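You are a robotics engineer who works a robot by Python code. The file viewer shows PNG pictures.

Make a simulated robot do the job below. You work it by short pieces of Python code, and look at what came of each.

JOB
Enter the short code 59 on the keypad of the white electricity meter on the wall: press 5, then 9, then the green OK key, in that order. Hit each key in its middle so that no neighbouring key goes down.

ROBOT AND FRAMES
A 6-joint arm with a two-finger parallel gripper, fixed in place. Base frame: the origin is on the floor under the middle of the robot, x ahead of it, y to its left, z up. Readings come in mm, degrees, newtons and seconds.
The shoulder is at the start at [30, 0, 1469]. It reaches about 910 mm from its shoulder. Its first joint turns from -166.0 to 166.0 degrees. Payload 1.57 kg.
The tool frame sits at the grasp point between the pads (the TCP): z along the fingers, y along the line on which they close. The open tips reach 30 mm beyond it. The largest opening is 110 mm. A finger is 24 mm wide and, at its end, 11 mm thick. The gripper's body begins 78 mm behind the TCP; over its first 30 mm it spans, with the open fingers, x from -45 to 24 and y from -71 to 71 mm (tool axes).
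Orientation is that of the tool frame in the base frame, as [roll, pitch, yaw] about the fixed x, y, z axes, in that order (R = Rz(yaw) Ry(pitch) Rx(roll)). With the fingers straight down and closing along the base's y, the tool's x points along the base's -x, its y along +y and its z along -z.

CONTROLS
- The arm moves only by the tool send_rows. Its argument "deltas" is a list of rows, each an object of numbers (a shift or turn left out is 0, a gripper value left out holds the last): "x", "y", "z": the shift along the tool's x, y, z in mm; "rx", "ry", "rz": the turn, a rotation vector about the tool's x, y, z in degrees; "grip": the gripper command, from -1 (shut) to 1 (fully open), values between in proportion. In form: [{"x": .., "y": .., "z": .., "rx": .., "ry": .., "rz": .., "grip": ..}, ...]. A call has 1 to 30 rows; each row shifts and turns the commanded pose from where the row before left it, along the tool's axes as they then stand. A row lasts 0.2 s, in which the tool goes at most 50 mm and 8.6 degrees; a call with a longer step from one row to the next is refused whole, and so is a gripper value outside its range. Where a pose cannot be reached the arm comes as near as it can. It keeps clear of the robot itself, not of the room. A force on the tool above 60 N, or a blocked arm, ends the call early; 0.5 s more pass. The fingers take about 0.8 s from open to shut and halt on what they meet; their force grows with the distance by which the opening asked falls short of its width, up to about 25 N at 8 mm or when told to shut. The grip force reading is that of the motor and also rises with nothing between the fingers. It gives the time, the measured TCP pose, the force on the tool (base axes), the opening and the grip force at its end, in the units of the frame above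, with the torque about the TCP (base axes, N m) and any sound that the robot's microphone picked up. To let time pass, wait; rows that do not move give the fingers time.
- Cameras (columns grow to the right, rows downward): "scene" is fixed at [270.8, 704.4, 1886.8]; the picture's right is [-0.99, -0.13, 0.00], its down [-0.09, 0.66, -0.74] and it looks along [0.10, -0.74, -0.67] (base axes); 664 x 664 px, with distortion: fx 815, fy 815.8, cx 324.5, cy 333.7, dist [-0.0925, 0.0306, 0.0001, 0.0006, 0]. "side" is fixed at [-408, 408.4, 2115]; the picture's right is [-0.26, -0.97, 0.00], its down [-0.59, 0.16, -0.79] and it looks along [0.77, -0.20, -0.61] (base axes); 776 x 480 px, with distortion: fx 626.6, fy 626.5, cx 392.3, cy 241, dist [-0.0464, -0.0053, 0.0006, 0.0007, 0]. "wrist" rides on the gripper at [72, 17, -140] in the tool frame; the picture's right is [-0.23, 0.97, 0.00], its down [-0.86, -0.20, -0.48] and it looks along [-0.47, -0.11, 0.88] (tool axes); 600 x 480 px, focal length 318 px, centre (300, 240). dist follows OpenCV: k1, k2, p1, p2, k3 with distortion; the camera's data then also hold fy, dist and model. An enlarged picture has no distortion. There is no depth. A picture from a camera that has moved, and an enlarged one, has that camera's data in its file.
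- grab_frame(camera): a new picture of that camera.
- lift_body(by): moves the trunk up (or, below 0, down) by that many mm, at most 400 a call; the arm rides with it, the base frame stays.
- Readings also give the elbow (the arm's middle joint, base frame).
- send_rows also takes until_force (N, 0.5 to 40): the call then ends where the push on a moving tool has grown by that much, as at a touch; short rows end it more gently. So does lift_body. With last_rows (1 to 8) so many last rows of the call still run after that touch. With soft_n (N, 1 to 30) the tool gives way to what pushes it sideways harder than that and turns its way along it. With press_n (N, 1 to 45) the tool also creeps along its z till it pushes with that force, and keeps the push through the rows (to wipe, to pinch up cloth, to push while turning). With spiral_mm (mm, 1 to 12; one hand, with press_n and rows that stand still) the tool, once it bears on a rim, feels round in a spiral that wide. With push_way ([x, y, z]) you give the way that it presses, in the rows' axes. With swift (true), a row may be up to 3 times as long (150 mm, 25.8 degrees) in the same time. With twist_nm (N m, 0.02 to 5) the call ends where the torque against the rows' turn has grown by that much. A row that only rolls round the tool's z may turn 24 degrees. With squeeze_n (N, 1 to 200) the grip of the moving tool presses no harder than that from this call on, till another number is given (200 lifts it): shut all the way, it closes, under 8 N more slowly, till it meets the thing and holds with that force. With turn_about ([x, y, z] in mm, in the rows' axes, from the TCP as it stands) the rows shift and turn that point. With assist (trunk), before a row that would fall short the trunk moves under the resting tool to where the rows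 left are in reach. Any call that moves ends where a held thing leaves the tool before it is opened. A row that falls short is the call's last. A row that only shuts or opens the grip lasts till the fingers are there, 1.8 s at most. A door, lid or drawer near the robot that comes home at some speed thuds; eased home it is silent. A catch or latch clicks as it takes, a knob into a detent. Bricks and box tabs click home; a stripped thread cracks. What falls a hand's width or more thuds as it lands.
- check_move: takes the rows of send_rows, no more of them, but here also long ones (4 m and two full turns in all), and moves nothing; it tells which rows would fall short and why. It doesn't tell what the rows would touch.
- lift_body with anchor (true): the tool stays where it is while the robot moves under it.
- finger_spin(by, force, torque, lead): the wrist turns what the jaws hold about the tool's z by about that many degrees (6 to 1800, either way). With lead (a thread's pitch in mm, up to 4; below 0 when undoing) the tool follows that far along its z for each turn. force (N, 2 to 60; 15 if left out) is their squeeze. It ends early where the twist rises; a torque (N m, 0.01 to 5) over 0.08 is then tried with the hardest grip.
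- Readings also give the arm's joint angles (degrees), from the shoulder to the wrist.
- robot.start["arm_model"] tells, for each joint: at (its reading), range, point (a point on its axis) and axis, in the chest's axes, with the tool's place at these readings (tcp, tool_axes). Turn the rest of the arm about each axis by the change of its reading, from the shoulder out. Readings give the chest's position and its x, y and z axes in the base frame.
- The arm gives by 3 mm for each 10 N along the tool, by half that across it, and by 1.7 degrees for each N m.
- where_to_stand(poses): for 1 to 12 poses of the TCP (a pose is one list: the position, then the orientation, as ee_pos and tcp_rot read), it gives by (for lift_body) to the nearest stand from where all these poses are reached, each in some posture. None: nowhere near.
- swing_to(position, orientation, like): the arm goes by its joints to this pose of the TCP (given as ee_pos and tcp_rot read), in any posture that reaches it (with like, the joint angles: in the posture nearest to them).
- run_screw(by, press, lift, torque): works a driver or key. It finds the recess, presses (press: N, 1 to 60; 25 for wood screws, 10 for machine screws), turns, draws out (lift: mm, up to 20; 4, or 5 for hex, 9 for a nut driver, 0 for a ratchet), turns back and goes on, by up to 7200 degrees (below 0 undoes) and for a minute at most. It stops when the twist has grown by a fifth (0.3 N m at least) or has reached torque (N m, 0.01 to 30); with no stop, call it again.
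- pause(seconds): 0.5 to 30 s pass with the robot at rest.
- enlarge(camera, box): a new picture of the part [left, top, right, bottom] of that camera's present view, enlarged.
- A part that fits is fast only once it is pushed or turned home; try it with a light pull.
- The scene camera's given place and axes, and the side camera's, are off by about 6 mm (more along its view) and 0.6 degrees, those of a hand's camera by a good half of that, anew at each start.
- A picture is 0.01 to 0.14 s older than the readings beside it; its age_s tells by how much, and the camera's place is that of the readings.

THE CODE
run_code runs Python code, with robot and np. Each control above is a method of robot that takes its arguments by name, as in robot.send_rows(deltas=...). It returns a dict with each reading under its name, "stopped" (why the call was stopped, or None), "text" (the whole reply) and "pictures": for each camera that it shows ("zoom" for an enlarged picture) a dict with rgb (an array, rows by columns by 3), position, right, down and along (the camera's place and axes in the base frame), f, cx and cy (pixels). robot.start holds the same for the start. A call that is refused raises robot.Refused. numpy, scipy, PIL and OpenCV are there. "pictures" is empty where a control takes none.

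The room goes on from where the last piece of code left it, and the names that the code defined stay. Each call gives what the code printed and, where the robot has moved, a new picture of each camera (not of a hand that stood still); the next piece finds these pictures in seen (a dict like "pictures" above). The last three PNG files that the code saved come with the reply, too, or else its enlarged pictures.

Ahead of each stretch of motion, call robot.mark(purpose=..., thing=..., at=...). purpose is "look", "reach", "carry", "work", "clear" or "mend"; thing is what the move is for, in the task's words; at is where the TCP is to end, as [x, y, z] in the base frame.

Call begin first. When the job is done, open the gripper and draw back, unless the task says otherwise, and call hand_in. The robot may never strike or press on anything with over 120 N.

Request:
begin()

```text
The code runs in /workdir/runs/start0.
time: 0.0
ee_pos: [322.6, 341.5, 1516.8]
tcp_rot: [180.0, 0.0, 180.0]
force: [0.0, -1.0, 0.0]
ft_torque: [0.0, -0.05, 0.02]
finger_gap: 110.0
finger_force: 0.0
joint angles: [-49.5, 16.5, 0.0, 85.3, -28.0, 93.6, 21.4]
elbow: [116.4, 99.1, 1787.0]
trunk travel left (down, up): [-462.0, 128.0]
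chest position: [-0.4, -0.4, 1469.6]
chest axes: [[1.0, 0.0004, 0.0], [-0.0004, 1.0, 0.0], [0.0, 0.0, 1.0]]
at 0 s; pictures: scene, wrist, side
```

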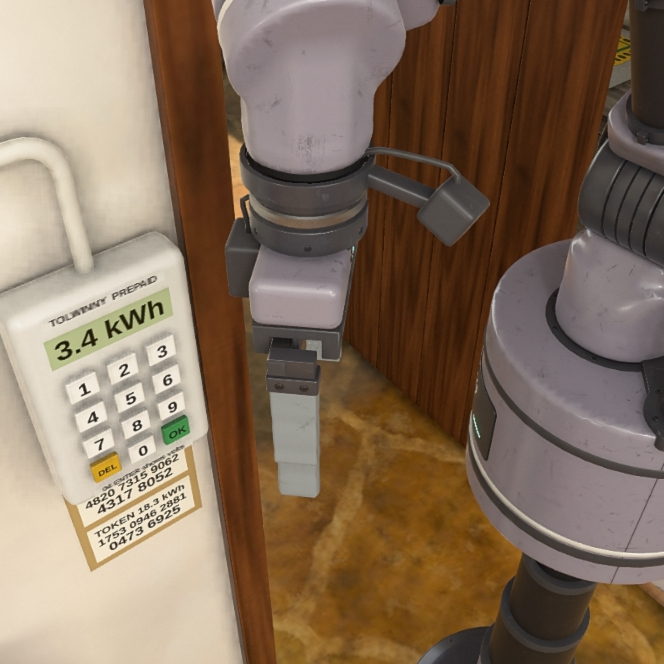

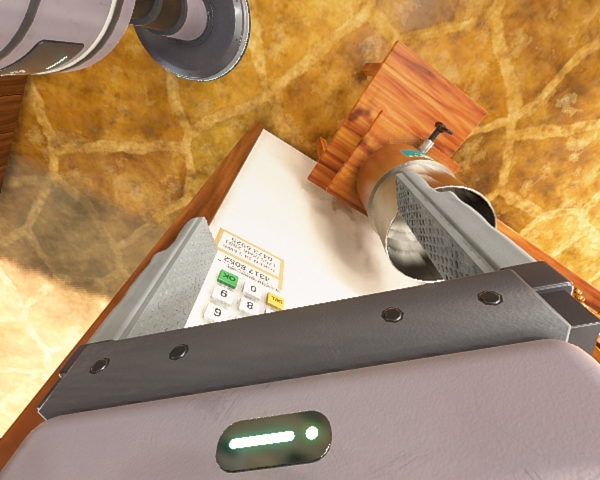

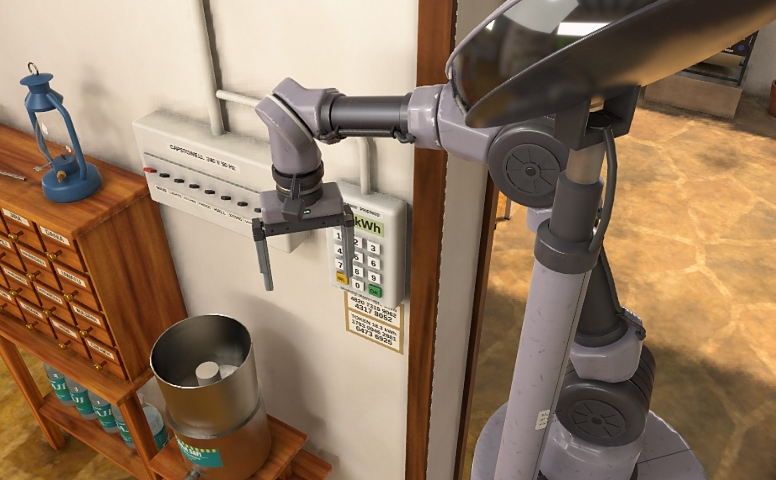

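```python
import cv2, json
from PIL import Image
S=robot.start
print({k:v for k,v in S.items() if k not in('pictures',)})
for k,p in S['pictures'].items(): print(k,{a:b for a,b in p.items() if a!='rgb'})
z1=robot.enlarge(camera='scene',box=[30,300,230,500])
z2=robot.enlarge(camera='side',box=[310,195,420,315])
for z in (z1,z2):
    p=z['pictures']['zoom'];print({a:b for a,b in p.items() if a!='rgb'},p['rgb'].shape)
```

```text
{'stopped': None, 'text': 'time: 0.0\nee_pos: [322.6, 341.5, 1516.8]\ntcp_rot: [180.0, 0.0, 180.0]\nforce: [0.0, -1.0, 0.0]\nft_torque: [0.0, -0.05, 0.02]\nfinger_gap: 110.0\nfinger_force: 0.0\njoint angles: [-49.5, 16.5, 0.0, 85.3, -28.0, 93.6, 21.4]\nelbow: [116.4, 99.1, 1787.0]\ntrunk travel left (down, up): [-462.0, 128.0]\nchest position: [-0.4, -0.4, 1469.6]\nchest axes: [[1.0, 0.0004, 0.0], [-0.0004, 1.0, 0.0], [0.0, 0.0, 1.0]]', 'time': 0.0, 'ee_pos': [322.6, 341.5, 1516.8], 'tcp_rot': [180.0, 0.0, 180.0], 'force': [0.0, -1.0, 0.0], 'ft_torque': [0.0, -0.05, 0.02], 'finger_gap': 110.0, 'finger_force': 0.0, 'joint angles': [-49.5, 16.5, 0.0, 85.3, -28.0, 93.6, 21.4], 'elbow': [116.4, 99.1, 1787.0], 'trunk travel left (down, up)': [-462.0, 128.0], 'chest position': [-0.4, -0.4, 1469.6], 'chest axes': [[1.0, 0.0004, 0.0], [-0.0004, 1.0, 0.0], [0.0, 0.0, 1.0]], 'arm_model': {'at': [-49.47, 16.49, 0.0, 85.26, -28.02, 93.55, 21.43], 'range': [[-164.0, 164.0], [-84.0, 118.0], [0.0, 0.0], [2.0, 147.0], [-164.0, 164.0], [-164.0, 164.0], [-172.0, 172.0]], 'point': [[30.0, 0.0, -161.9], [30.0, 0.0, 0.0], [49.0, 22.2, 98.7], [116.0, 100.7, 318.7], [185.4, 181.8, 333.8], [322.4, 342.1, 289.9], [322.4, 342.1, 219.9]], 'axis': [[0.0, 0.0, -1.0], [-0.7601, 0.6498, 0.0], [0.0, 0.0, 0.0], [-0.7601, 0.6498, 0.0], [0.6362, 0.7442, -0.2037], [-0.3167, 0.806, -0.5001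], [-0.0001, 0.0001, -1.0]], 'slides': [False, False, False, False, False, False, False], 'tcp': [322.4, 342.1, 46.9], 'tool_axes': [[-1.0, -0.0004, 0.0001], [-0.0004, 1.0, 0.0001], [-0.0001, 0.0001, -1.0]]}}
scene {'position': array([ 270.8,  704.4, 1886.8]), 'right': array([-0.9914, -0.1308,  0.    ]), 'down': array([-0.0875,  0.6627, -0.7438]), 'along': array([ 0.0973, -0.7374, -0.6684]), 'f': 815.0, 'cx': 324.5, 'cy': 333.7, 'fy': 815.8, 'dist': array([-0.0925,  0.0306,  0.0001,  0.0006,  0.    ]), 'model': 'radial', 'age_s': 0.027}
wrist {'position': array([ 251.6,  357.5, 1655.3]), 'right': array([2.262e-01, 9.740e-01, 8.000e-04]), 'down': array([ 0.8548, -0.199 ,  0.4793]), 'along': array([ 0.467 , -0.1078, -0.8776]), 'f': 317.9, 'cx': 300.0, 'cy': 240.0, 'age_s': 0.039}
side {'position': array([-408. ,  408.4, 2115. ]), 'right': array([-0.2573, -0.9663,  0.    ]), 'down': array([-0.5865,  0.1561, -0.7948]), 'along': array([ 0.768 , -0.2045, -0.6069]), 'f': 626.6, 'cx': 392.3, 'cy': 241.0, 'fy': 626.5, 'dist': array([-0.0464, -0.0053,  0.0006,  0.0007,  0.    ]), 'model': 'radial', 'age_s': 0.029}
{'position': array([ 270.8,  704.4, 1886.8]), 'right': array([-0.9914, -0.1308,  0.    ]), 'down': array([-0.0875,  0.6627, -0.7438]), 'along': array([ 0.0973, -0.7374, -0.6684]), 'f': 2644.0, 'cx': 971.2, 'cy': 113.5, 'age_s': 0.027} (664, 664, 3)
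{'position': array([-408. ,  408.4, 2115. ]), 'right': array([-0.2573, -0.9663,  0.    ]), 'down': array([-0.5865,  0.1561, -0.7948]), 'along': array([ 0.768 , -0.2045, -0.6069]), 'f': 2508.2, 'cx': 497.5, 'cy': 184.4, 'age_s': 0.029} (481, 776, 3)
at 0 s; pictures: 002_zoom.png, 003_zoom.png
```

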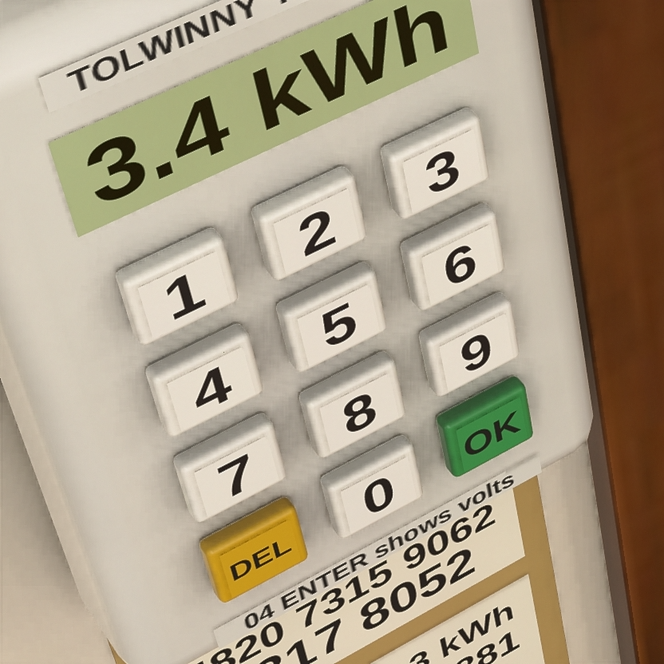

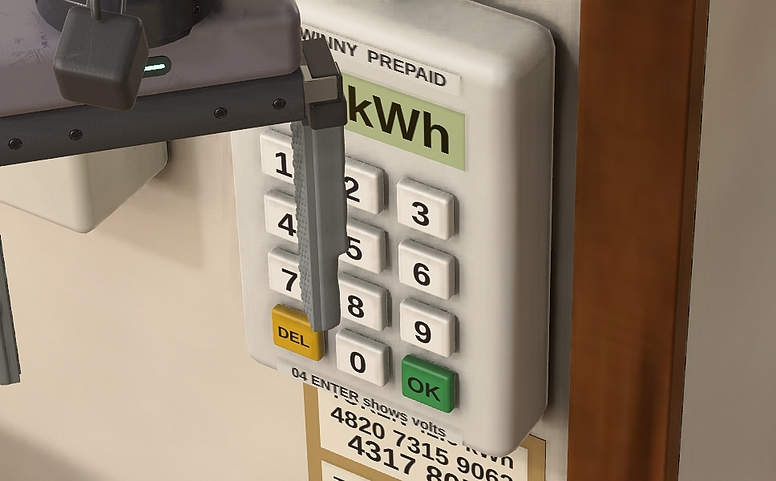

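```python
P1=z1['pictures']['zoom'];P2=z2['pictures']['zoom']
def ray(p,uv):
    d=np.array(p['along'])+np.array(p['right'])*(uv[0]-p['cx'])/p['f']+np.array(p['down'])*(uv[1]-p['cy'])/p.get('fy',p['f'])
    return np.array(p['position'],float),d/np.linalg.norm(d)
def tri(rs):
    A=np.zeros((3,3));b=np.zeros(3)
    for o,d in rs:
        M=np.eye(3)-np.outer(d,d);A+=M;b+=M@o
    x=np.linalg.solve(A,b)
    return x,[np.linalg.norm(np.cross(x-o,d)) for o,d in rs]
def proj(p,X):
    v=np.array(X)-p['position'];z=v@p['along']
    return np.array([p['cx']+p['f']*(v@p['right'])/z,p['cy']+p.get('fy',p['f'])*(v@p['down'])/z])
k1={'1':(185,296),'2':(316,233),'3':(442,171),'4':(212,387),'5':(339,325),'6':(460,264),'7':(235,475),'8':(359,413),'9':(476,352),'DEL':(260,559),'0':(378,496),'OK':(492,436)}
k2={'3':(420,214),'6':(421,273),'9':(422,331),'OK':(424,388),'0':(357,362),'8':(355,306),'DEL':(293,336),'5':(353,250),'2':(351,189),'1':(283,164),'4':(287,224),'7':(290,280)}
for k in k1:
    x,e=tri([ray(P1,k1[k]),ray(P2,k2[k])]);print(k,x.round(1),np.round(e,1))
z3=robot.enlarge(camera='wrist',box=[190,220,310,330])
P3=z3['pictures']['zoom'];print({a:b for a,b in P3.items() if a!='rgb'})
```

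```text
1 [ 531.8  263.6 1403.1] [1.8 1.8]
2 [ 506.2  236.3 1402. ] [1.6 1.6]
3 [ 479.8  209.4 1402.1] [1.3 1.3]
4 [ 531.5  263.4 1367.8] [1.3 1.3]
5 [ 505.5  236.6 1366.8] [1. 1.]
6 [ 479.4  209.8 1367.3] [1.4 1.4]
7 [ 531.9  263.7 1332.7] [1.3 1.3]
8 [ 505.4  237.  1331.9] [1.3 1.3]
9 [ 479.3  210.  1331.7] [1.3 1.3]
DEL [ 531.3  264.2 1297.1] [1.4 1.4]
0 [ 505.3  237.2 1296.2] [1.1 1.1]
OK [ 479.3  209.7 1295.2] [1.3 1.3]
{'position': array([ 251.6,  357.5, 1655.3]), 'right': array([2.262e-01, 9.740e-01, 8.000e-04]), 'down': array([ 0.8548, -0.199 ,  0.4793]), 'along': array([ 0.467 , -0.1078, -0.8776]), 'f': 1387.1, 'cx': 518.2, 'cy': 87.3, 'age_s': 0.039}
at 0 s; pictures: 004_zoom.png
```

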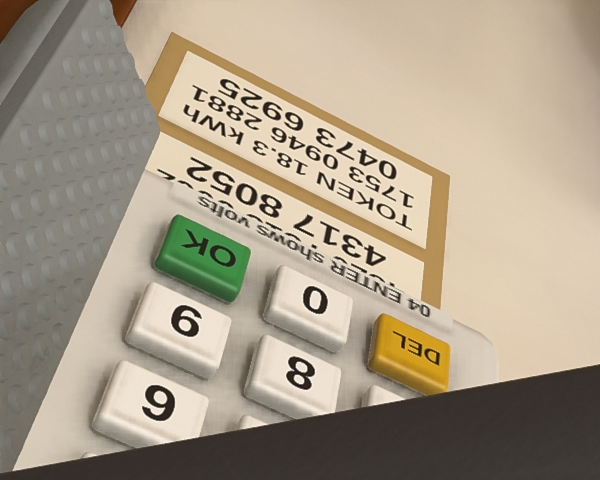

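```python
from scipy.spatial.transform import Rotation as Rot
k3={'OK':(208,247),'0':(315,299),'DEL':(417,351),'9':(186,320),'8':(300,372),'6':(158,402)}
for k in k3:
    x,e=tri([ray(P1,k1[k]),ray(P2,k2[k]),ray(P3,k3[k])]);print(k,x.round(1),np.round(e,1), tri([ray(P1,k1[k]),ray(P3,k3[k])])[0].round(1), tri([ray(P2,k2[k]),ray(P3,k3[k])])[0].round(1))
K={k:tri([ray(P1,k1[k]),ray(P2,k2[k])])[0] for k in k1}
pts=np.array(list(K.values()));c=pts.mean(0);u,s,vt=np.linalg.svd(pts-c);print(vt,s)
n=np.array([0.718,-0.696,0]);n/=np.linalg.norm(n)
left=np.cross([0,0,1],n)
def toolR(tilt):
    t=np.radians(tilt)
    z=n*np.cos(t)+np.array([0,0,-1])*np.sin(t); y=left; x=np.cross(y,z)
    return np.column_stack([x,y,z])
for tilt in (0,10,20):
    R=toolR(tilt);e=Rot.from_matrix(R).as_euler('xyz',degrees=True);print(R.round(2),e)
    poses=[list(K[k]-R[:,2]*d)+list(e) for k in('5','9','OK') for d in (25,110)]
    print(robot.where_to_stand(poses=poses)['text'])
```

```text
OK [ 478.7  207.8 1294.7] [2.3 2.1 3.4] [ 483.2  200.7 1283.7] [ 469.2  210.7 1306.6]
0 [ 505.4  234.9 1295.1] [2.1 2.2 3.4] [ 509.6  229.2 1285.8] [ 494.   237.8 1308.6]
DEL [ 532.2  261.7 1295.6] [2.4 2.2 3.2] [ 535.7  257.5 1288.3] [ 520.7  263.7 1308.9]
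9 [ 478.9  208.2 1331.3] [2.2 2.  3.1] [ 482.9  201.9 1322.1] [ 469.3  211.2 1342.5]
8 [ 505.5  234.8 1330.9] [2.1 2.2 3.2] [ 509.4  229.5 1322.7] [ 492.5  238.2 1345.1]
6 [ 478.9  208.  1366.8] [2.2 2.1 3.1] [ 482.8  201.8 1358.5] [ 468.2  211.6 1378.4]
[[ 0.01991119  0.00943064  0.99975727]
 [ 0.69444499  0.71925043 -0.02061522]
 [ 0.71927026 -0.6946869  -0.00777207]] [137.08594239 106.14695239   0.69377545]
[[ 0.    0.7   0.72]
 [-0.    0.72 -0.7 ]
 [-1.   -0.    0.  ]] [44.10862415 90.          0.        ]
by: 0.0
[[-0.12  0.7   0.71]
 [ 0.12  0.72 -0.69]
 [-0.98 -0.   -0.17]] [180.          80.         135.89137585]
by: 0.0
[[-0.25  0.7   0.67]
 [ 0.24  0.72 -0.65]
 [-0.94 -0.   -0.34]] [180.          70.         135.89137585]
by: 0.0
at 0 s; pictures: scene, wrist, side
```

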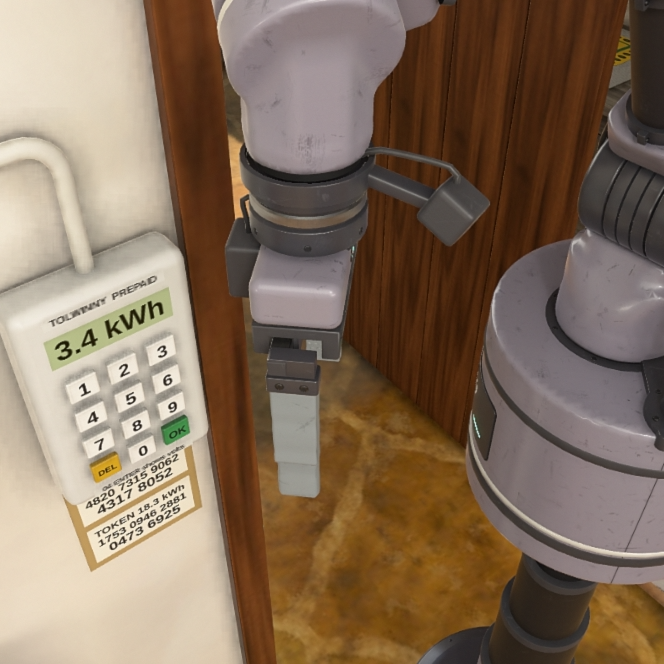

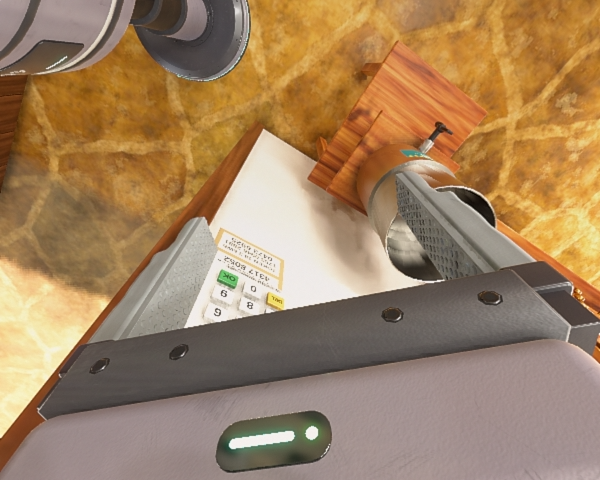

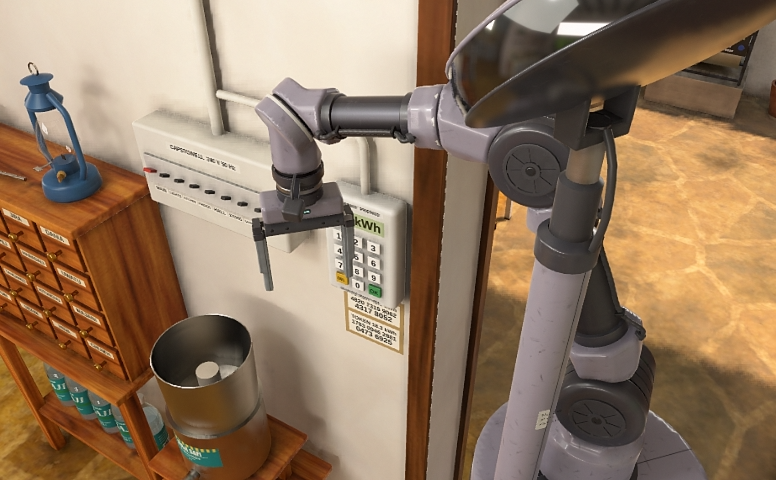

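```python
import warnings;warnings.filterwarnings('ignore')
def pose(r): return np.array(r['ee_pos'],float),Rot.from_euler('xyz',r['tcp_rot'],degrees=True).as_matrix()
def rows_from(p0,R0,way,grip=None):
    rows=[];p,R=p0,R0
    for i,(q,Q) in enumerate(way):
        d=R.T@(q-p);w=Rot.from_matrix(R.T@Q).as_rotvec(degrees=True)
        r=dict(x=d[0],y=d[1],z=d[2],rx=w[0],ry=w[1],rz=w[2]);r={k:float(v) for k,v in r.items()}
        if grip is not None:r['grip']=float(grip[i] if hasattr(grip,'__len__') else grip)
        rows.append(r);p,R=q,Q
    return rows
def line(p0,R0,p1,R1,N,ease=True):
    w=Rot.from_matrix(R0.T@R1).as_rotvec();out=[]
    for i in range(1,N+1):
        s=i/N
        if ease:s=0.5*s+0.5*(3*s*s-2*s**3)
        out.append((p0+(p1-p0)*s,R0@Rot.from_rotvec(w*s).as_matrix()))
    return out
p0,R0=pose(S)
for tilt in (0,8,15):
    R=toolR(tilt)
    p1=K['5']-R[:,2]*100
    way=line(p0,R0,p1,R,16)+[(K['5']-R[:,2]*20,R),(K['9']-R[:,2]*50,R),(K['9']-R[:,2]*20,R),(K['OK']-R[:,2]*50,R),(K['OK']-R[:,2]*20,R),(K['OK']-R[:,2]*150,R)]
    rows=rows_from(p0,R0,way)
    print(tilt,p1,max(np.linalg.norm([r['rx'],r['ry'],r['rz']]) for r in rows),robot.check_move(deltas=rows))
AM=S['arm_model']
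def fk(q,chest=np.array([-0.4,-0.4,1469.6])):
    T=np.eye(4);P=[]
    for i in range(7):
        a=np.array(AM['axis'][i]);p=np.array(AM['point'][i])
        P.append(T[:3,:3]@p+T[:3,3]+chest)
        Ri=Rot.from_rotvec(a*np.radians(q[i]-AM['at'][i])).as_matrix()
        Ti=np.eye(4);Ti[:3,:3]=Ri;Ti[:3,3]=p-Ri@p;T=T@Ti
    return T[:3,:3]@np.array(AM['tcp'])+T[:3,3]+chest,T[:3,:3]@np.array(AM['tool_axes']).T,P
from scipy.optimize import least_squares
def ik(p,R,q0):
    def f(q):
        a,B,_=fk(q);return np.r_[a-p,Rot.from_matrix(B.T@R).as_rotvec()*300,q[2]]
    return least_squares(f,q0).x
q=np.array(AM['at']);R=toolR(0)
for a,B in line(p0,R0,K['5']-n*100,R,16)+[(K['5']-n*20,R),(K['OK']-n*20,R),(K['OK']-n*150,R)]:
    q=ik(a,B,q);P=fk(q)[2];print(q.round(0),P[3].round(0),P[5].round(0),round((a+30*B[:,2]-K['5'])@n))
```

```text
0 [ 433.67582289  306.19386674 1366.78421146] 7.64050893076059 {'stopped': None, 'text': 'every row is in reach', 'every row is in reach': '', 'pictures': {}}
8 [ 434.37459652  305.516504   1380.70152156] 7.104946435727161 {'stopped': None, 'text': 'every row is in reach', 'every row is in reach': '', 'pictures': {}}
15 [ 436.12242196  303.8222331  1392.66611597] 6.645920890900504 {'stopped': None, 'text': 'every row is in reach', 'every row is in reach': '', 'pictures': {}}
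[-51.  16.   0.  87. -30.  91.  26.] [ 112.  101. 1789.] [ 313.  346. 1754.] -199
[-52.  16.  -0.  89. -33.  88.  32.] [ 109.  102. 1790.] [ 302.  352. 1745.] -192
[-54.  16.   0.  91. -38.  84.  39.] [ 105.  105. 1790.] [ 289.  359. 1733.] -183
[-56.  16.   0.  93. -43.  82.  47.] [ 103.  109. 1789.] [ 275.  368. 1717.] -174
[-59.  17.   0.  95. -50.  80.  56.] [ 101.  117. 1786.] [ 261.  378. 1696.] -164
[-61.  19.  -0.  97. -57.  79.  66.] [ 102.  129. 1781.] [ 248.  390. 1672.] -153
[-63.  22.  -0.  99. -65.  80.  75.] [ 104.  143. 1774.] [ 238.  402. 1643.] -142
[-64.  25.  -0. 100. -73.  83.  83.] [ 108.  162. 1764.] [ 229.  414. 1611.] -131
[-65.  30.  -0. 100. -81.  86.  90.] [ 113.  182. 1750.] [ 224.  426. 1577.] -121
[-66.  34.  -0.  99. -88.  91.  96.] [ 120.  204. 1733.] [ 222.  437. 1541.] -111
[-67.  39.  -0.  98. -94.  97. 100.] [ 127.  225. 1712.] [ 224.  447. 1506.] -101
[ -66.   44.    0.   96. -100.  103.  103.] [ 136.  243. 1690.] [ 229.  456. 1471.] -93
[ -66.   49.   -0.   93. -105.  109.  104.] [ 145.  259. 1666.] [ 235.  463. 1439.] -85
[ -65.   54.    0.   90. -110.  115.  104.] [ 153.  271. 1643.] [ 243.  469. 1410.] -79
[ -65.   58.   -0.   87. -115.  121.  104.] [ 161.  280. 1623.] [ 252.  473. 1386.] -74
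[ -64.   61.    0.   84. -119.  125.  103.] [ 167.  285. 1606.] [ 259.  475. 1367.] -70
[ -56.   59.   -0.   90. -121.  117.  110.] [ 205.  257. 1618.] [ 317.  420. 1367.] 10
[ -56.   65.   -0.   94. -118.  115.  122.] [ 210.  272. 1579.] [ 290.  393. 1295.] 10
[ -71.   69.   -0.   84. -112.  126.  110.] [ 139.  315. 1559.] [ 197.  483. 1295.] -120
at 0 s; pictures: scene, wrist, side
```

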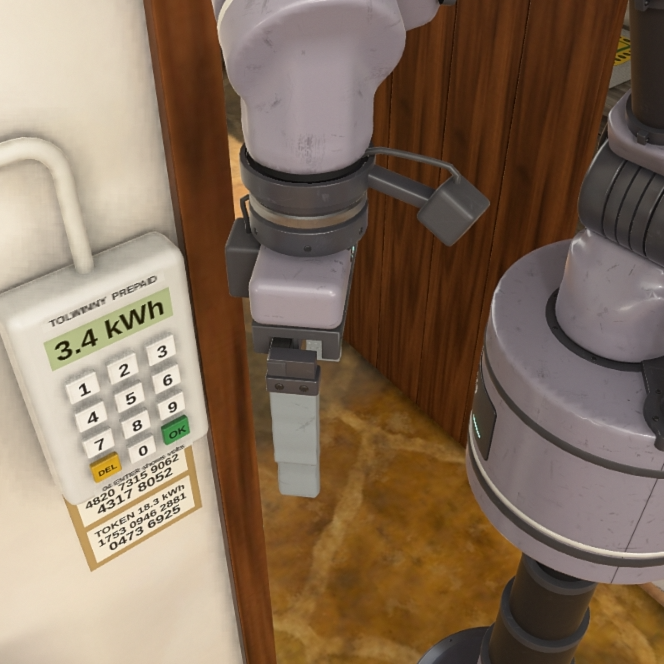

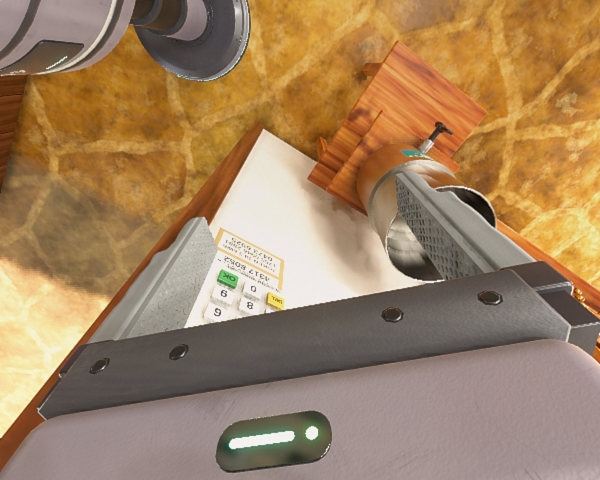

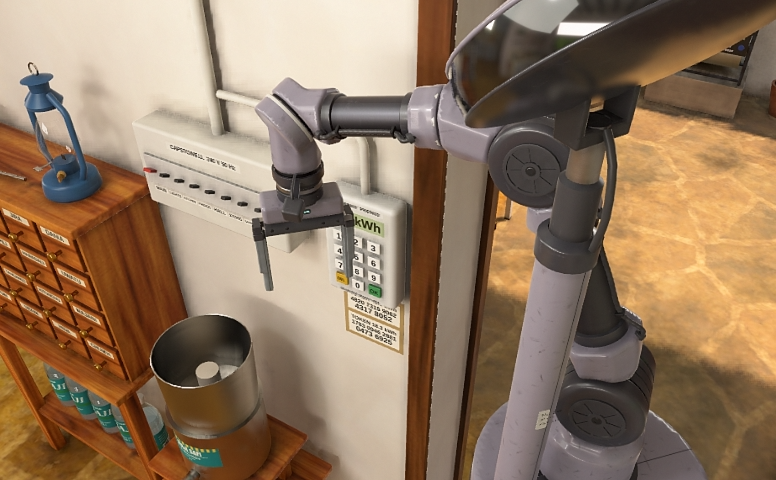

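```python
RP=toolR(0)
p1=K['5']-n*85
robot.mark(purpose='reach',thing='key 5 of the electricity meter',at=[float(v) for v in p1])
N=16
rows=rows_from(p0,R0,line(p0,R0,p1,RP,N),grip=[max(-1,1-2*(i+1)/10) for i in range(N)])
r=robot.send_rows(deltas=rows);print(r['text'])
zw=robot.enlarge(camera='wrist',box=[175,130,425,330])['pictures']['zoom']
zs=robot.enlarge(camera='scene',box=[30,280,270,520])['pictures']['zoom']
zd=robot.enlarge(camera='side',box=[270,195,420,315])['pictures']['zoom']
for p in (zw,zs,zd):print({a:b for a,b in p.items() if a!='rgb'})
```

```text
time: 3.7
ee_pos: [443.9, 296.6, 1365.1]
tcp_rot: [134.8, 89.7, 90.7]
force: [-0.2, -0.6, 0.1]
ft_torque: [-0.03, 0.0, 0.01]
finger_gap: 0.0
finger_force: 18.8
joint angles: [-62.7, 60.1, 0.0, 86.0, -118.5, 123.0, 104.7]
elbow: [173.1, 279.7, 1610.0]
joints allow a turn about the tool's z of: [60.0, -270.0]
trunk travel left (down, up): [-462.0, 128.0]
chest position: [-0.4, -0.5, 1469.6]
chest axes: [[1.0, 0.0, 0.0], [0.0, 1.0, 0.0001], [0.0, -0.0001, 1.0]]
{'position': array([ 355.2,  404. , 1294.6]), 'right': array([0.6778, 0.6985, 0.2295]), 'down': array([-0.4815,  0.1858,  0.8565]), 'along': array([ 0.5557, -0.6911,  0.4623]), 'f': 762.9, 'cx': 300.0, 'cy': 264.0, 'age_s': 0.027}
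{'position': array([ 270.8,  704.4, 1886.8]), 'right': array([-0.9914, -0.1308,  0.    ]), 'down': array([-0.0875,  0.6627, -0.7438]), 'along': array([ 0.0973, -0.7374, -0.6684]), 'f': 2208.3, 'cx': 811.7, 'cy': 149.0, 'age_s': 0.049}
{'position': array([-408. ,  408.4, 2115. ]), 'right': array([-0.2573, -0.9663,  0.    ]), 'down': array([-0.5865,  0.1561, -0.7948]), 'along': array([ 0.768 , -0.2045, -0.6069]), 'f': 2504.7, 'cx': 577.7, 'cy': 184.4, 'age_s': 0.018}
at 4 s; pictures: scene, wrist, side, 014_zoom.png, 015_zoom.png, 016_zoom.png
```

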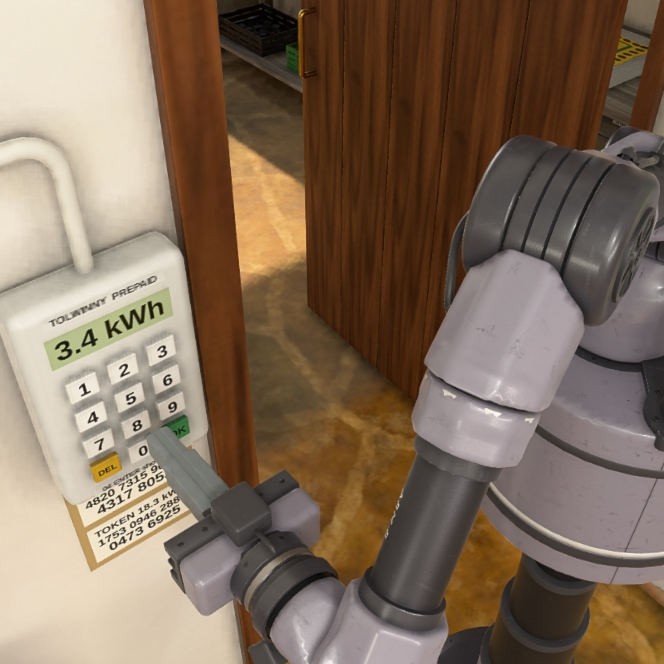

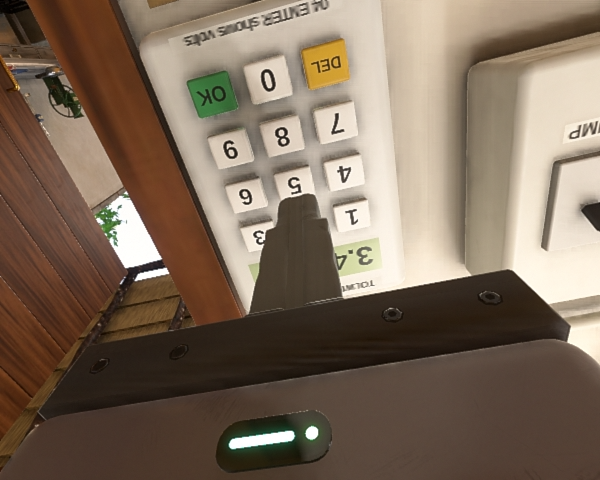

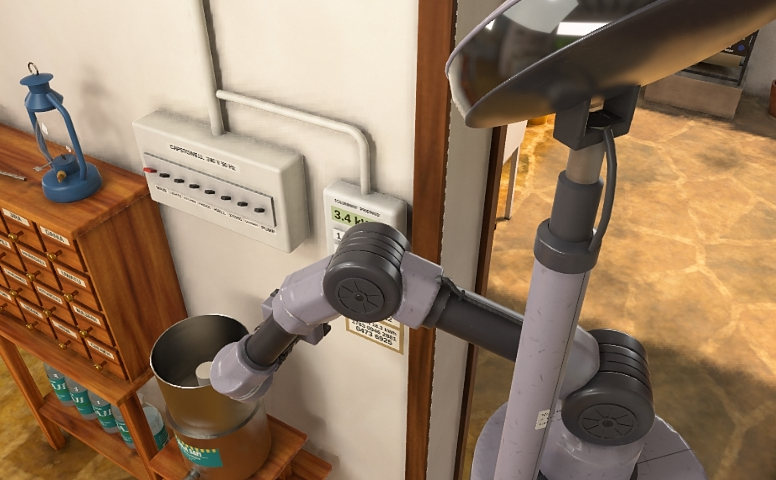

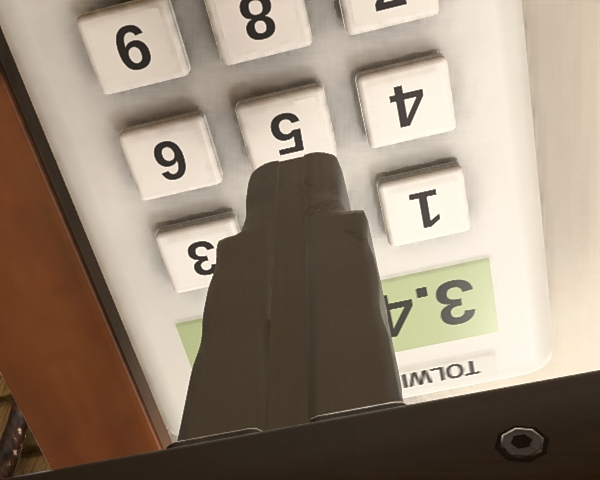

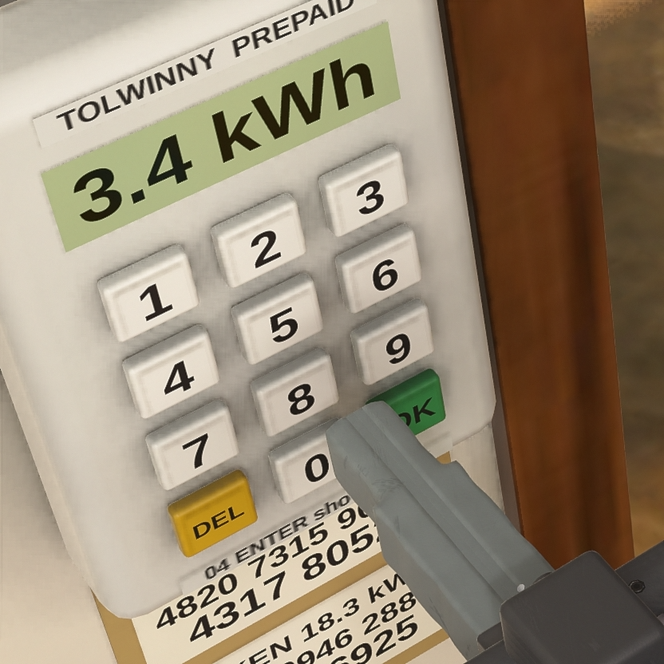

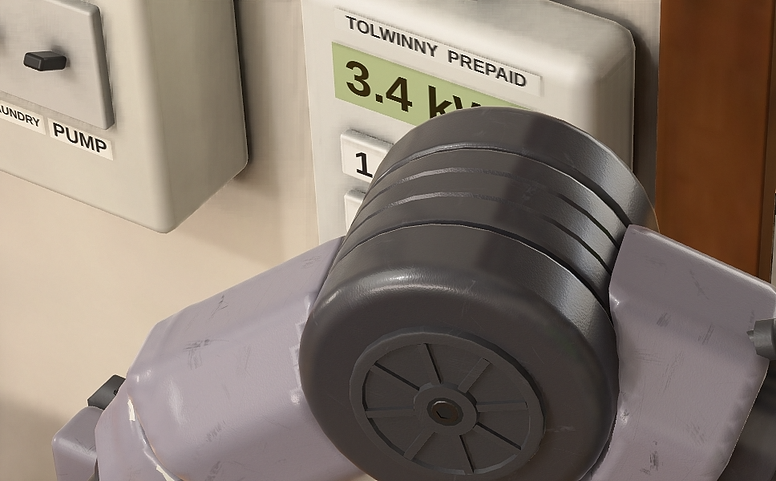

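```python
P4=robot.enlarge(camera='wrist',box=[130,25,430,265])['pictures']['zoom']
print({a:b for a,b in P4.items() if a!='rgb'})
pc,Rc=pose(r)
for k in K: print(k,proj(P4,K[k]).round(1))
for t in ([12,0,30],[10,0,30],[12,11,30],[12,-11,30],[0,0,30],[-12,0,30],[12,0,-40]):
    print(t,proj(zw,pc+Rc@np.array(t)).round(1),proj(zs,pc+Rc@np.array(t)).round(1))
Image.fromarray(P4['rgb']).resize((1200,960),Image.LANCZOS).save('w.png')
```

```text
{'position': array([ 355.2,  404. , 1294.6]), 'right': array([0.6778, 0.6985, 0.2295]), 'down': array([-0.4815,  0.1858,  0.8565]), 'along': array([ 0.5557, -0.6911,  0.4623]), 'f': 635.7, 'cx': 340.0, 'cy': 430.0, 'age_s': 0.027}
1 [460.5 382.9]
2 [365.2 399.8]
3 [272.9 419.8]
4 [445.7 296. ]
5 [344.1 316.2]
6 [246.7 339.7]
7 [431.2 195.3]
8 [321.6 220. ]
9 [216.3 245.1]
DEL [412.4  77.1]
0 [294.2 105.2]
OK [179.2 132.2]
[12, 0, 30] [293.8 148. ] [374.7 455.4]
[10, 0, 30] [295.8 155.9] [373.8 451.2]
[12, 11, 30] [340.3 137.7] [343.7 472.2]
[12, -11, 30] [247.9 158.1] [405.2 438.7]
[0, 0, 30] [305.3 194.5] [369.6 430. ]
[-12, 0, 30] [316.2 238.2] [364.4 404. ]
[12, 0, -40] [290.6 307.5] [494.6 598.5]
at 4 s; pictures: w.png
```

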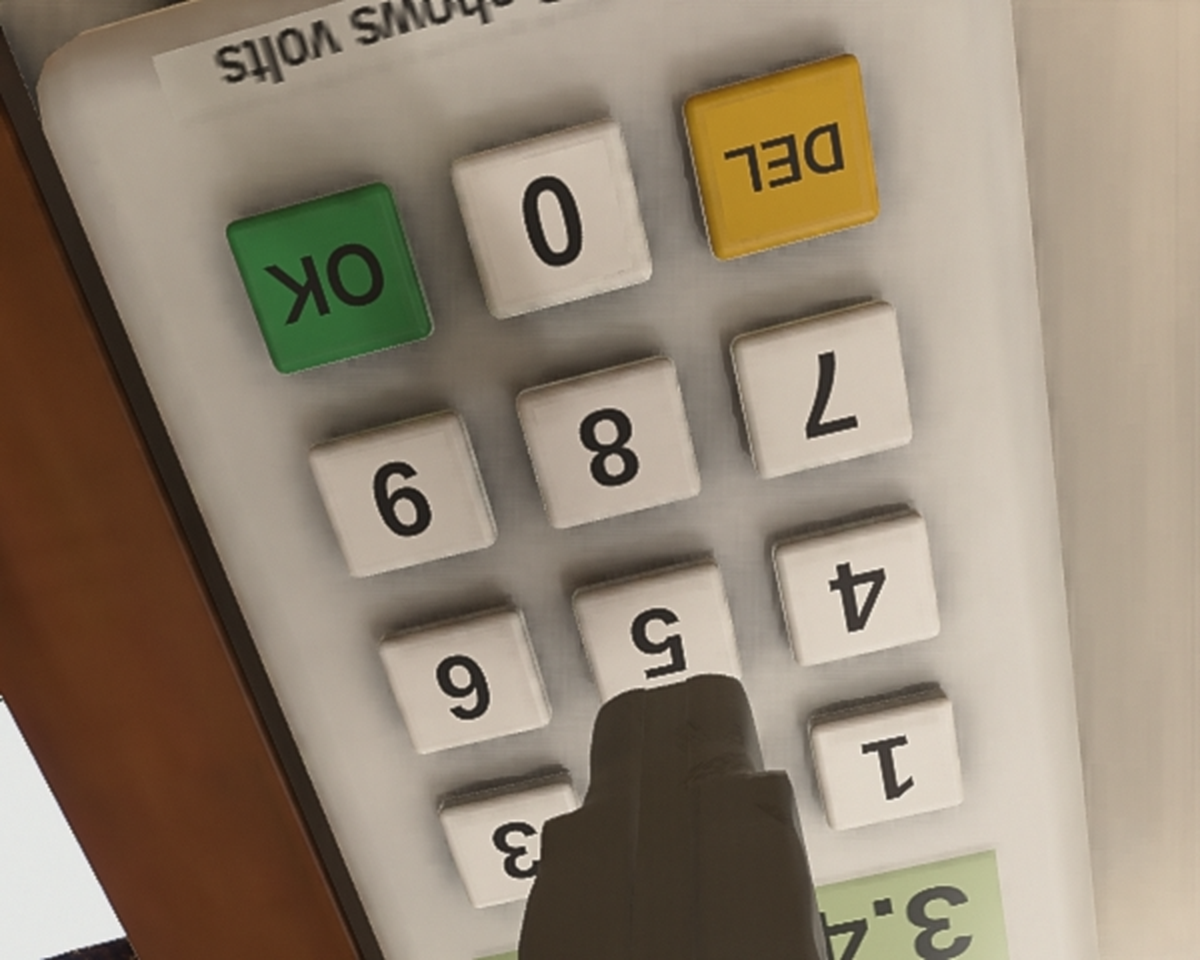

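```python
k4={k:(v[0]/2,v[1]/2) for k,v in {'OK':(329,283),'0':(553,222),'DEL':(784,159),'9':(403,499),'8':(609,447),'7':(824,394),'6':(464,687),'5':(658,643),'4':(858,595),'1':(886,766)}.items()}
grid={k:(i%3-1,i//3-1) for i,k in enumerate(['1','2','3','4','5','6','7','8','9','DEL','0','OK'])}
def keypos(x,k):
    yaw=np.radians(x[3]);l=np.array([-np.sin(yaw),np.cos(yaw),0])
    return x[:3]-l*x[4]*grid[k][0]-np.array([0,0,1])*x[5]*grid[k][1]
def adj(p,e):
    C=np.column_stack([p['right'],p['down'],p['along']]);C2=C@Rot.from_rotvec(np.radians(e[3:])).as_matrix()
    q=dict(p);q['position']=p['position']+C@e[:3];q['right'],q['down'],q['along']=C2.T;return q
def res(x,tips=True):
    es,ed,ew=x[6:12],x[12:18],x[18:24];o=[]
    for p,e,kk,sg in((P1,es,k1,2),(P2,ed,k2,2),(P3,ew,k3,5),(P4,ew,k4,1)):
        q=adj(p,e)
        for k in kk:o+=list((proj(q,keypos(x,k))-kk[k])/sg)
    o+=list(es/[4,4,7,.4,.4,.4])+list(ed/[4,4,7,.4,.4,.4])+list(ew/[2,2,3,.25,.25,.25])
    if tips:
        o+=list((proj(adj(zw,ew),pc+Rc@np.array([11,0,30]))-[291,158])/[3,7])
        o+=list((proj(adj(zs,es),pc+Rc@np.array([-11,0,30]))-[355,413])/[4,6])
    return np.array(o)
x0=np.r_[K['5'],-44.1,37.6,35.5,np.zeros(18)]
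for tips in (False,True):
    sol=least_squares(res,x0,args=(tips,));X=sol.x
    cov=np.linalg.inv(sol.jac.T@sol.jac)
    print(X.round(2),sol.cost,np.sqrt(np.diag(RP.T@cov[:3,:3]@RP)))
    for k in('5','9','OK'):print(k,keypos(X,k).round(1),(RP.T@(keypos(X,k)-pc)).round(1))
print(RP.T@(pc-p1),Rot.from_matrix(RP.T@Rc).as_rotvec(degrees=True))
q=adj(P4,X[18:24])
for uv in [(517,397),(672,357),(700,490),(557,530)]:
    o,d=ray(q,np.array(uv)/2);t=((keypos(X,'8')-o)@n)/(d@n);print((RP.T@(o+t*d-keypos(X,'8'))).round(1))
```

```text
[ 5.03050e+02  2.32190e+02  1.36618e+03 -4.50000e+01  3.75700e+01
  3.56300e+01  1.68000e+00 -1.54000e+00 -3.40000e-01  1.00000e-01
  1.60000e-01  2.40000e-01  2.10000e-01  6.30000e-01  2.33000e+00
 -1.10000e-01  2.00000e-01 -7.00000e-02  5.50000e-01 -9.10000e-01
 -1.59000e+00  7.00000e-02  1.00000e-02  4.00000e-02] 7.577397306320518 [1.31691678 1.91740193 1.26725804]
5 [ 503.   232.2 1366.2] [-1.1 -5.1 87.3]
9 [ 476.5  205.6 1330.5] [ 34.6 -42.6  86.7]
OK [ 476.5  205.6 1294.9] [ 70.2 -42.6  86.7]
[ 5.03150e+02  2.32670e+02  1.36602e+03 -4.49900e+01  3.75700e+01
  3.56200e+01  1.57000e+00 -1.12000e+00 -4.90000e-01  1.00000e-01
  1.50000e-01  2.40000e-01  8.00000e-02  6.90000e-01  2.47000e+00
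 -1.10000e-01  1.80000e-01 -7.00000e-02  7.50000e-01 -9.70000e-01
 -1.88000e+00  8.00000e-02  5.00000e-02  5.00000e-02] 7.731018107115791 [0.94067599 0.68971725 0.93631864]
5 [ 503.1  232.7 1366. ] [-0.9 -4.7 87. ]
9 [ 476.6  206.1 1330.4] [ 34.7 -42.2  86.5]
OK [ 476.6  206.1 1294.8] [ 70.3 -42.2  86.5]
[ 1.68421146  0.22763778 -0.98128902] [-0.00862413  0.21140628  0.21285531]
[ 11.5 -13.1  -0. ]
[11.7 13.9  0. ]
[-10.6  13.6  -0. ]
[-11.6 -12.7  -0. ]
at 4 s; pictures: none, as the robot has not moved
```

```python
KK={k:keypos(X,k) for k in grid}
yaw=np.radians(X[3]);n=np.array([np.cos(yaw),np.sin(yaw),0]);left=np.cross([0,0,1],n);RP=toolR(0)
tgt=KK['5']-n*45
robot.mark(purpose='reach',thing='key 5 of the electricity meter',at=[float(v) for v in tgt])
r=robot.send_rows(deltas=rows_from(pc,Rc,line(pc,Rc,tgt,RP,4)));print(r['text'])
pc2,Rc2=pose(r);print(RP.T@(KK['5']-pc2),Rot.from_matrix(RP.T@Rc2).as_rotvec(degrees=True))
P5=robot.enlarge(camera='wrist',box=[130,0,430,240])['pictures']['zoom']
zs2=robot.enlarge(camera='scene',box=[30,280,270,520])['pictures']['zoom']
for k in KK:print(k,proj(adj(P5,X[18:24]),KK[k]).round(0))
```

```text
time: 5.0
ee_pos: [471.8, 265.3, 1367.3]
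tcp_rot: [-48.5, 89.7, -93.4]
force: [0.7, 1.1, -0.4]
ft_torque: [0.04, 0.0, 0.0]
finger_gap: 0.0
finger_force: 19.1
joint angles: [-58.2, 59.1, 0.0, 88.5, -119.9, 120.1, 107.1]
elbow: [192.8, 265.8, 1614.6]
joints allow a turn about the tool's z of: [60.0, -280.0]
trunk travel left (down, up): [-462.0, 128.0]
chest position: [-0.5, -0.4, 1469.6]
chest axes: [[1.0, 0.0, 0.0001], [0.0, 1.0, 0.0], [-0.0001, 0.0, 1.0]]
[ 1.28133529 -0.91254906 45.23487956] [-0.09137864 -0.19896514 -0.22452815]
1 [467. 479.]
2 [357. 501.]
3 [250. 522.]
4 [452. 379.]
5 [333. 405.]
6 [218. 430.]
7 [435. 261.]
8 [304. 292.]
9 [180. 321.]
DEL [413. 119.]
0 [270. 156.]
OK [134. 191.]
at 5 s; pictures: scene, wrist, side, 020_zoom.png, 021_zoom.png
```

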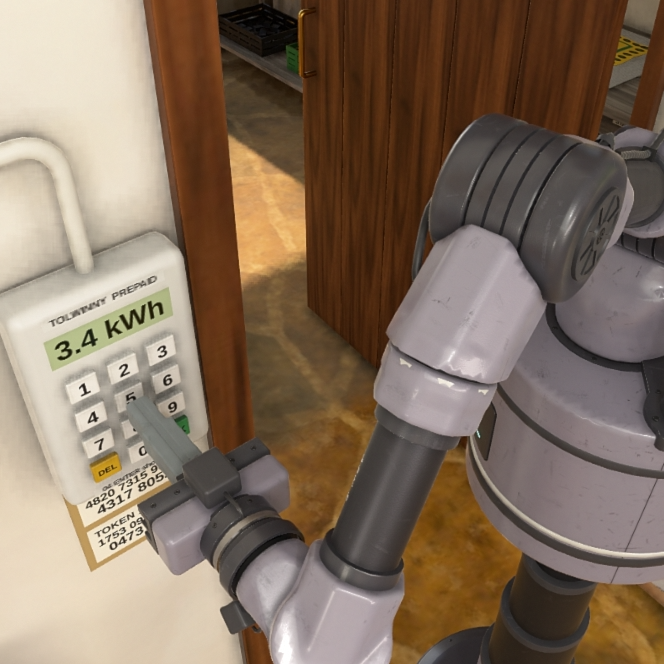

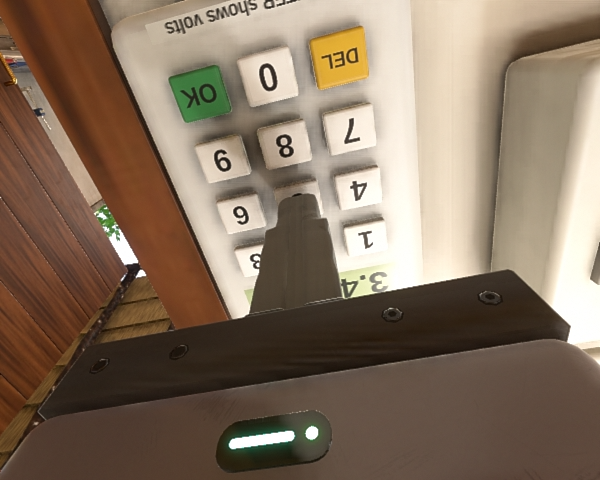

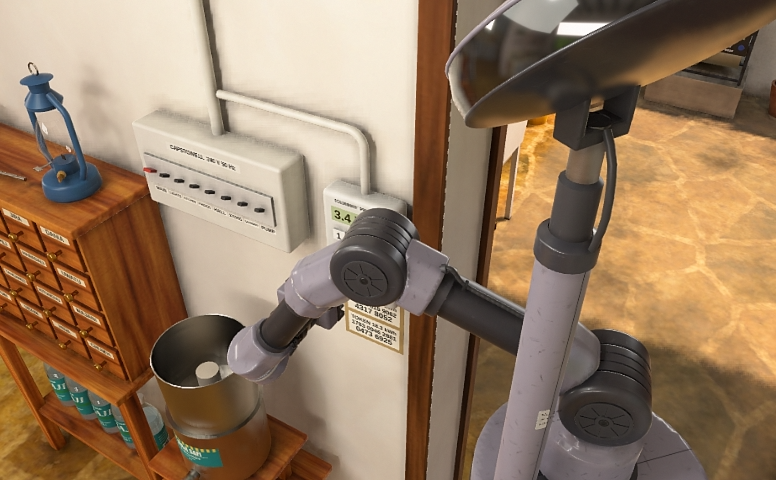

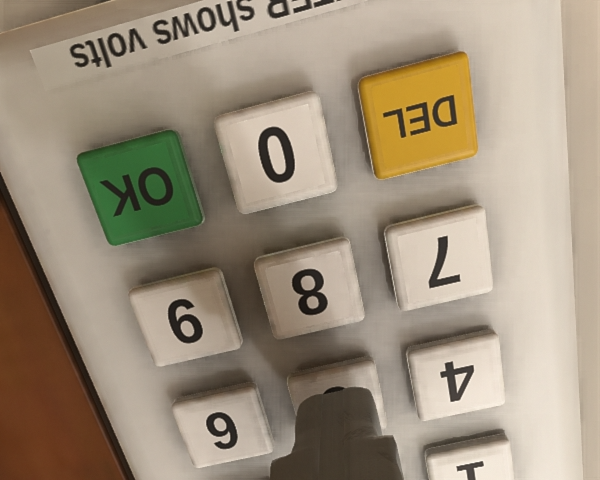

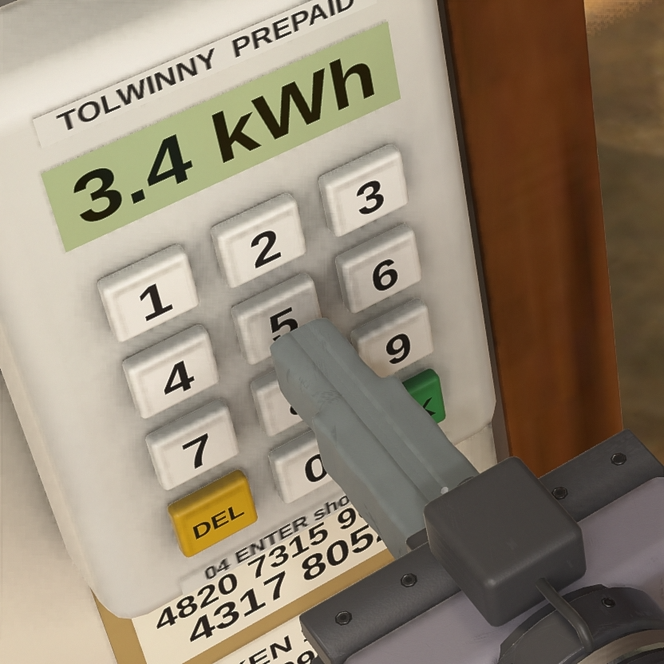

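```python
def press(key,dx=0,dy=0,F=7):
    robot.mark(purpose='work',thing=('the green OK key' if key=='OK' else 'key '+key)+' of the electricity meter',at=[float(v) for v in KK[key]-n*27])
    rows=[dict(x=dx/2,y=dy/2,z=5.0)]*2+[dict(z=2.0)]*9+[dict(z=-10.0)]*2
    r=robot.send_rows(deltas=rows,until_force=F,last_rows=2);print(r['text'],r['stopped'])
    p,R=pose(r);print(RP.T@(KK[key]-p))
    return r
r=press('5',dx=0.8)
zs2=robot.enlarge(camera='scene',box=[30,280,270,520])['pictures']['zoom']
```

```text
time: 8.3
ee_pos: [471.3, 264.3, 1366.6]
tcp_rot: [-54.0, 89.6, -99.0]
force: [0.1, 0.0, 0.2]
ft_torque: [0.0, 0.01, 0.02]
finger_gap: 0.0
finger_force: 19.0
joint angles: [-58.2, 59.0, 0.0, 89.0, -119.7, 119.9, 107.6]
elbow: [192.8, 265.8, 1614.6]
joints allow a turn about the tool's z of: [60.0, -280.0]
a touch in row 10; it went on from row 12
trunk travel left (down, up): [-462.0, 128.0]
chest position: [-0.6, -0.0, 1469.6]
chest axes: [[1.0, -0.0001, 0.0002], [0.0001, 1.0, -0.0003], [-0.0002, 0.0003, 1.0]]
heard: click None
[ 0.58133529  0.1481643  44.88148577]
at 8 s; pictures: scene, wrist, side, 024_zoom.png
```

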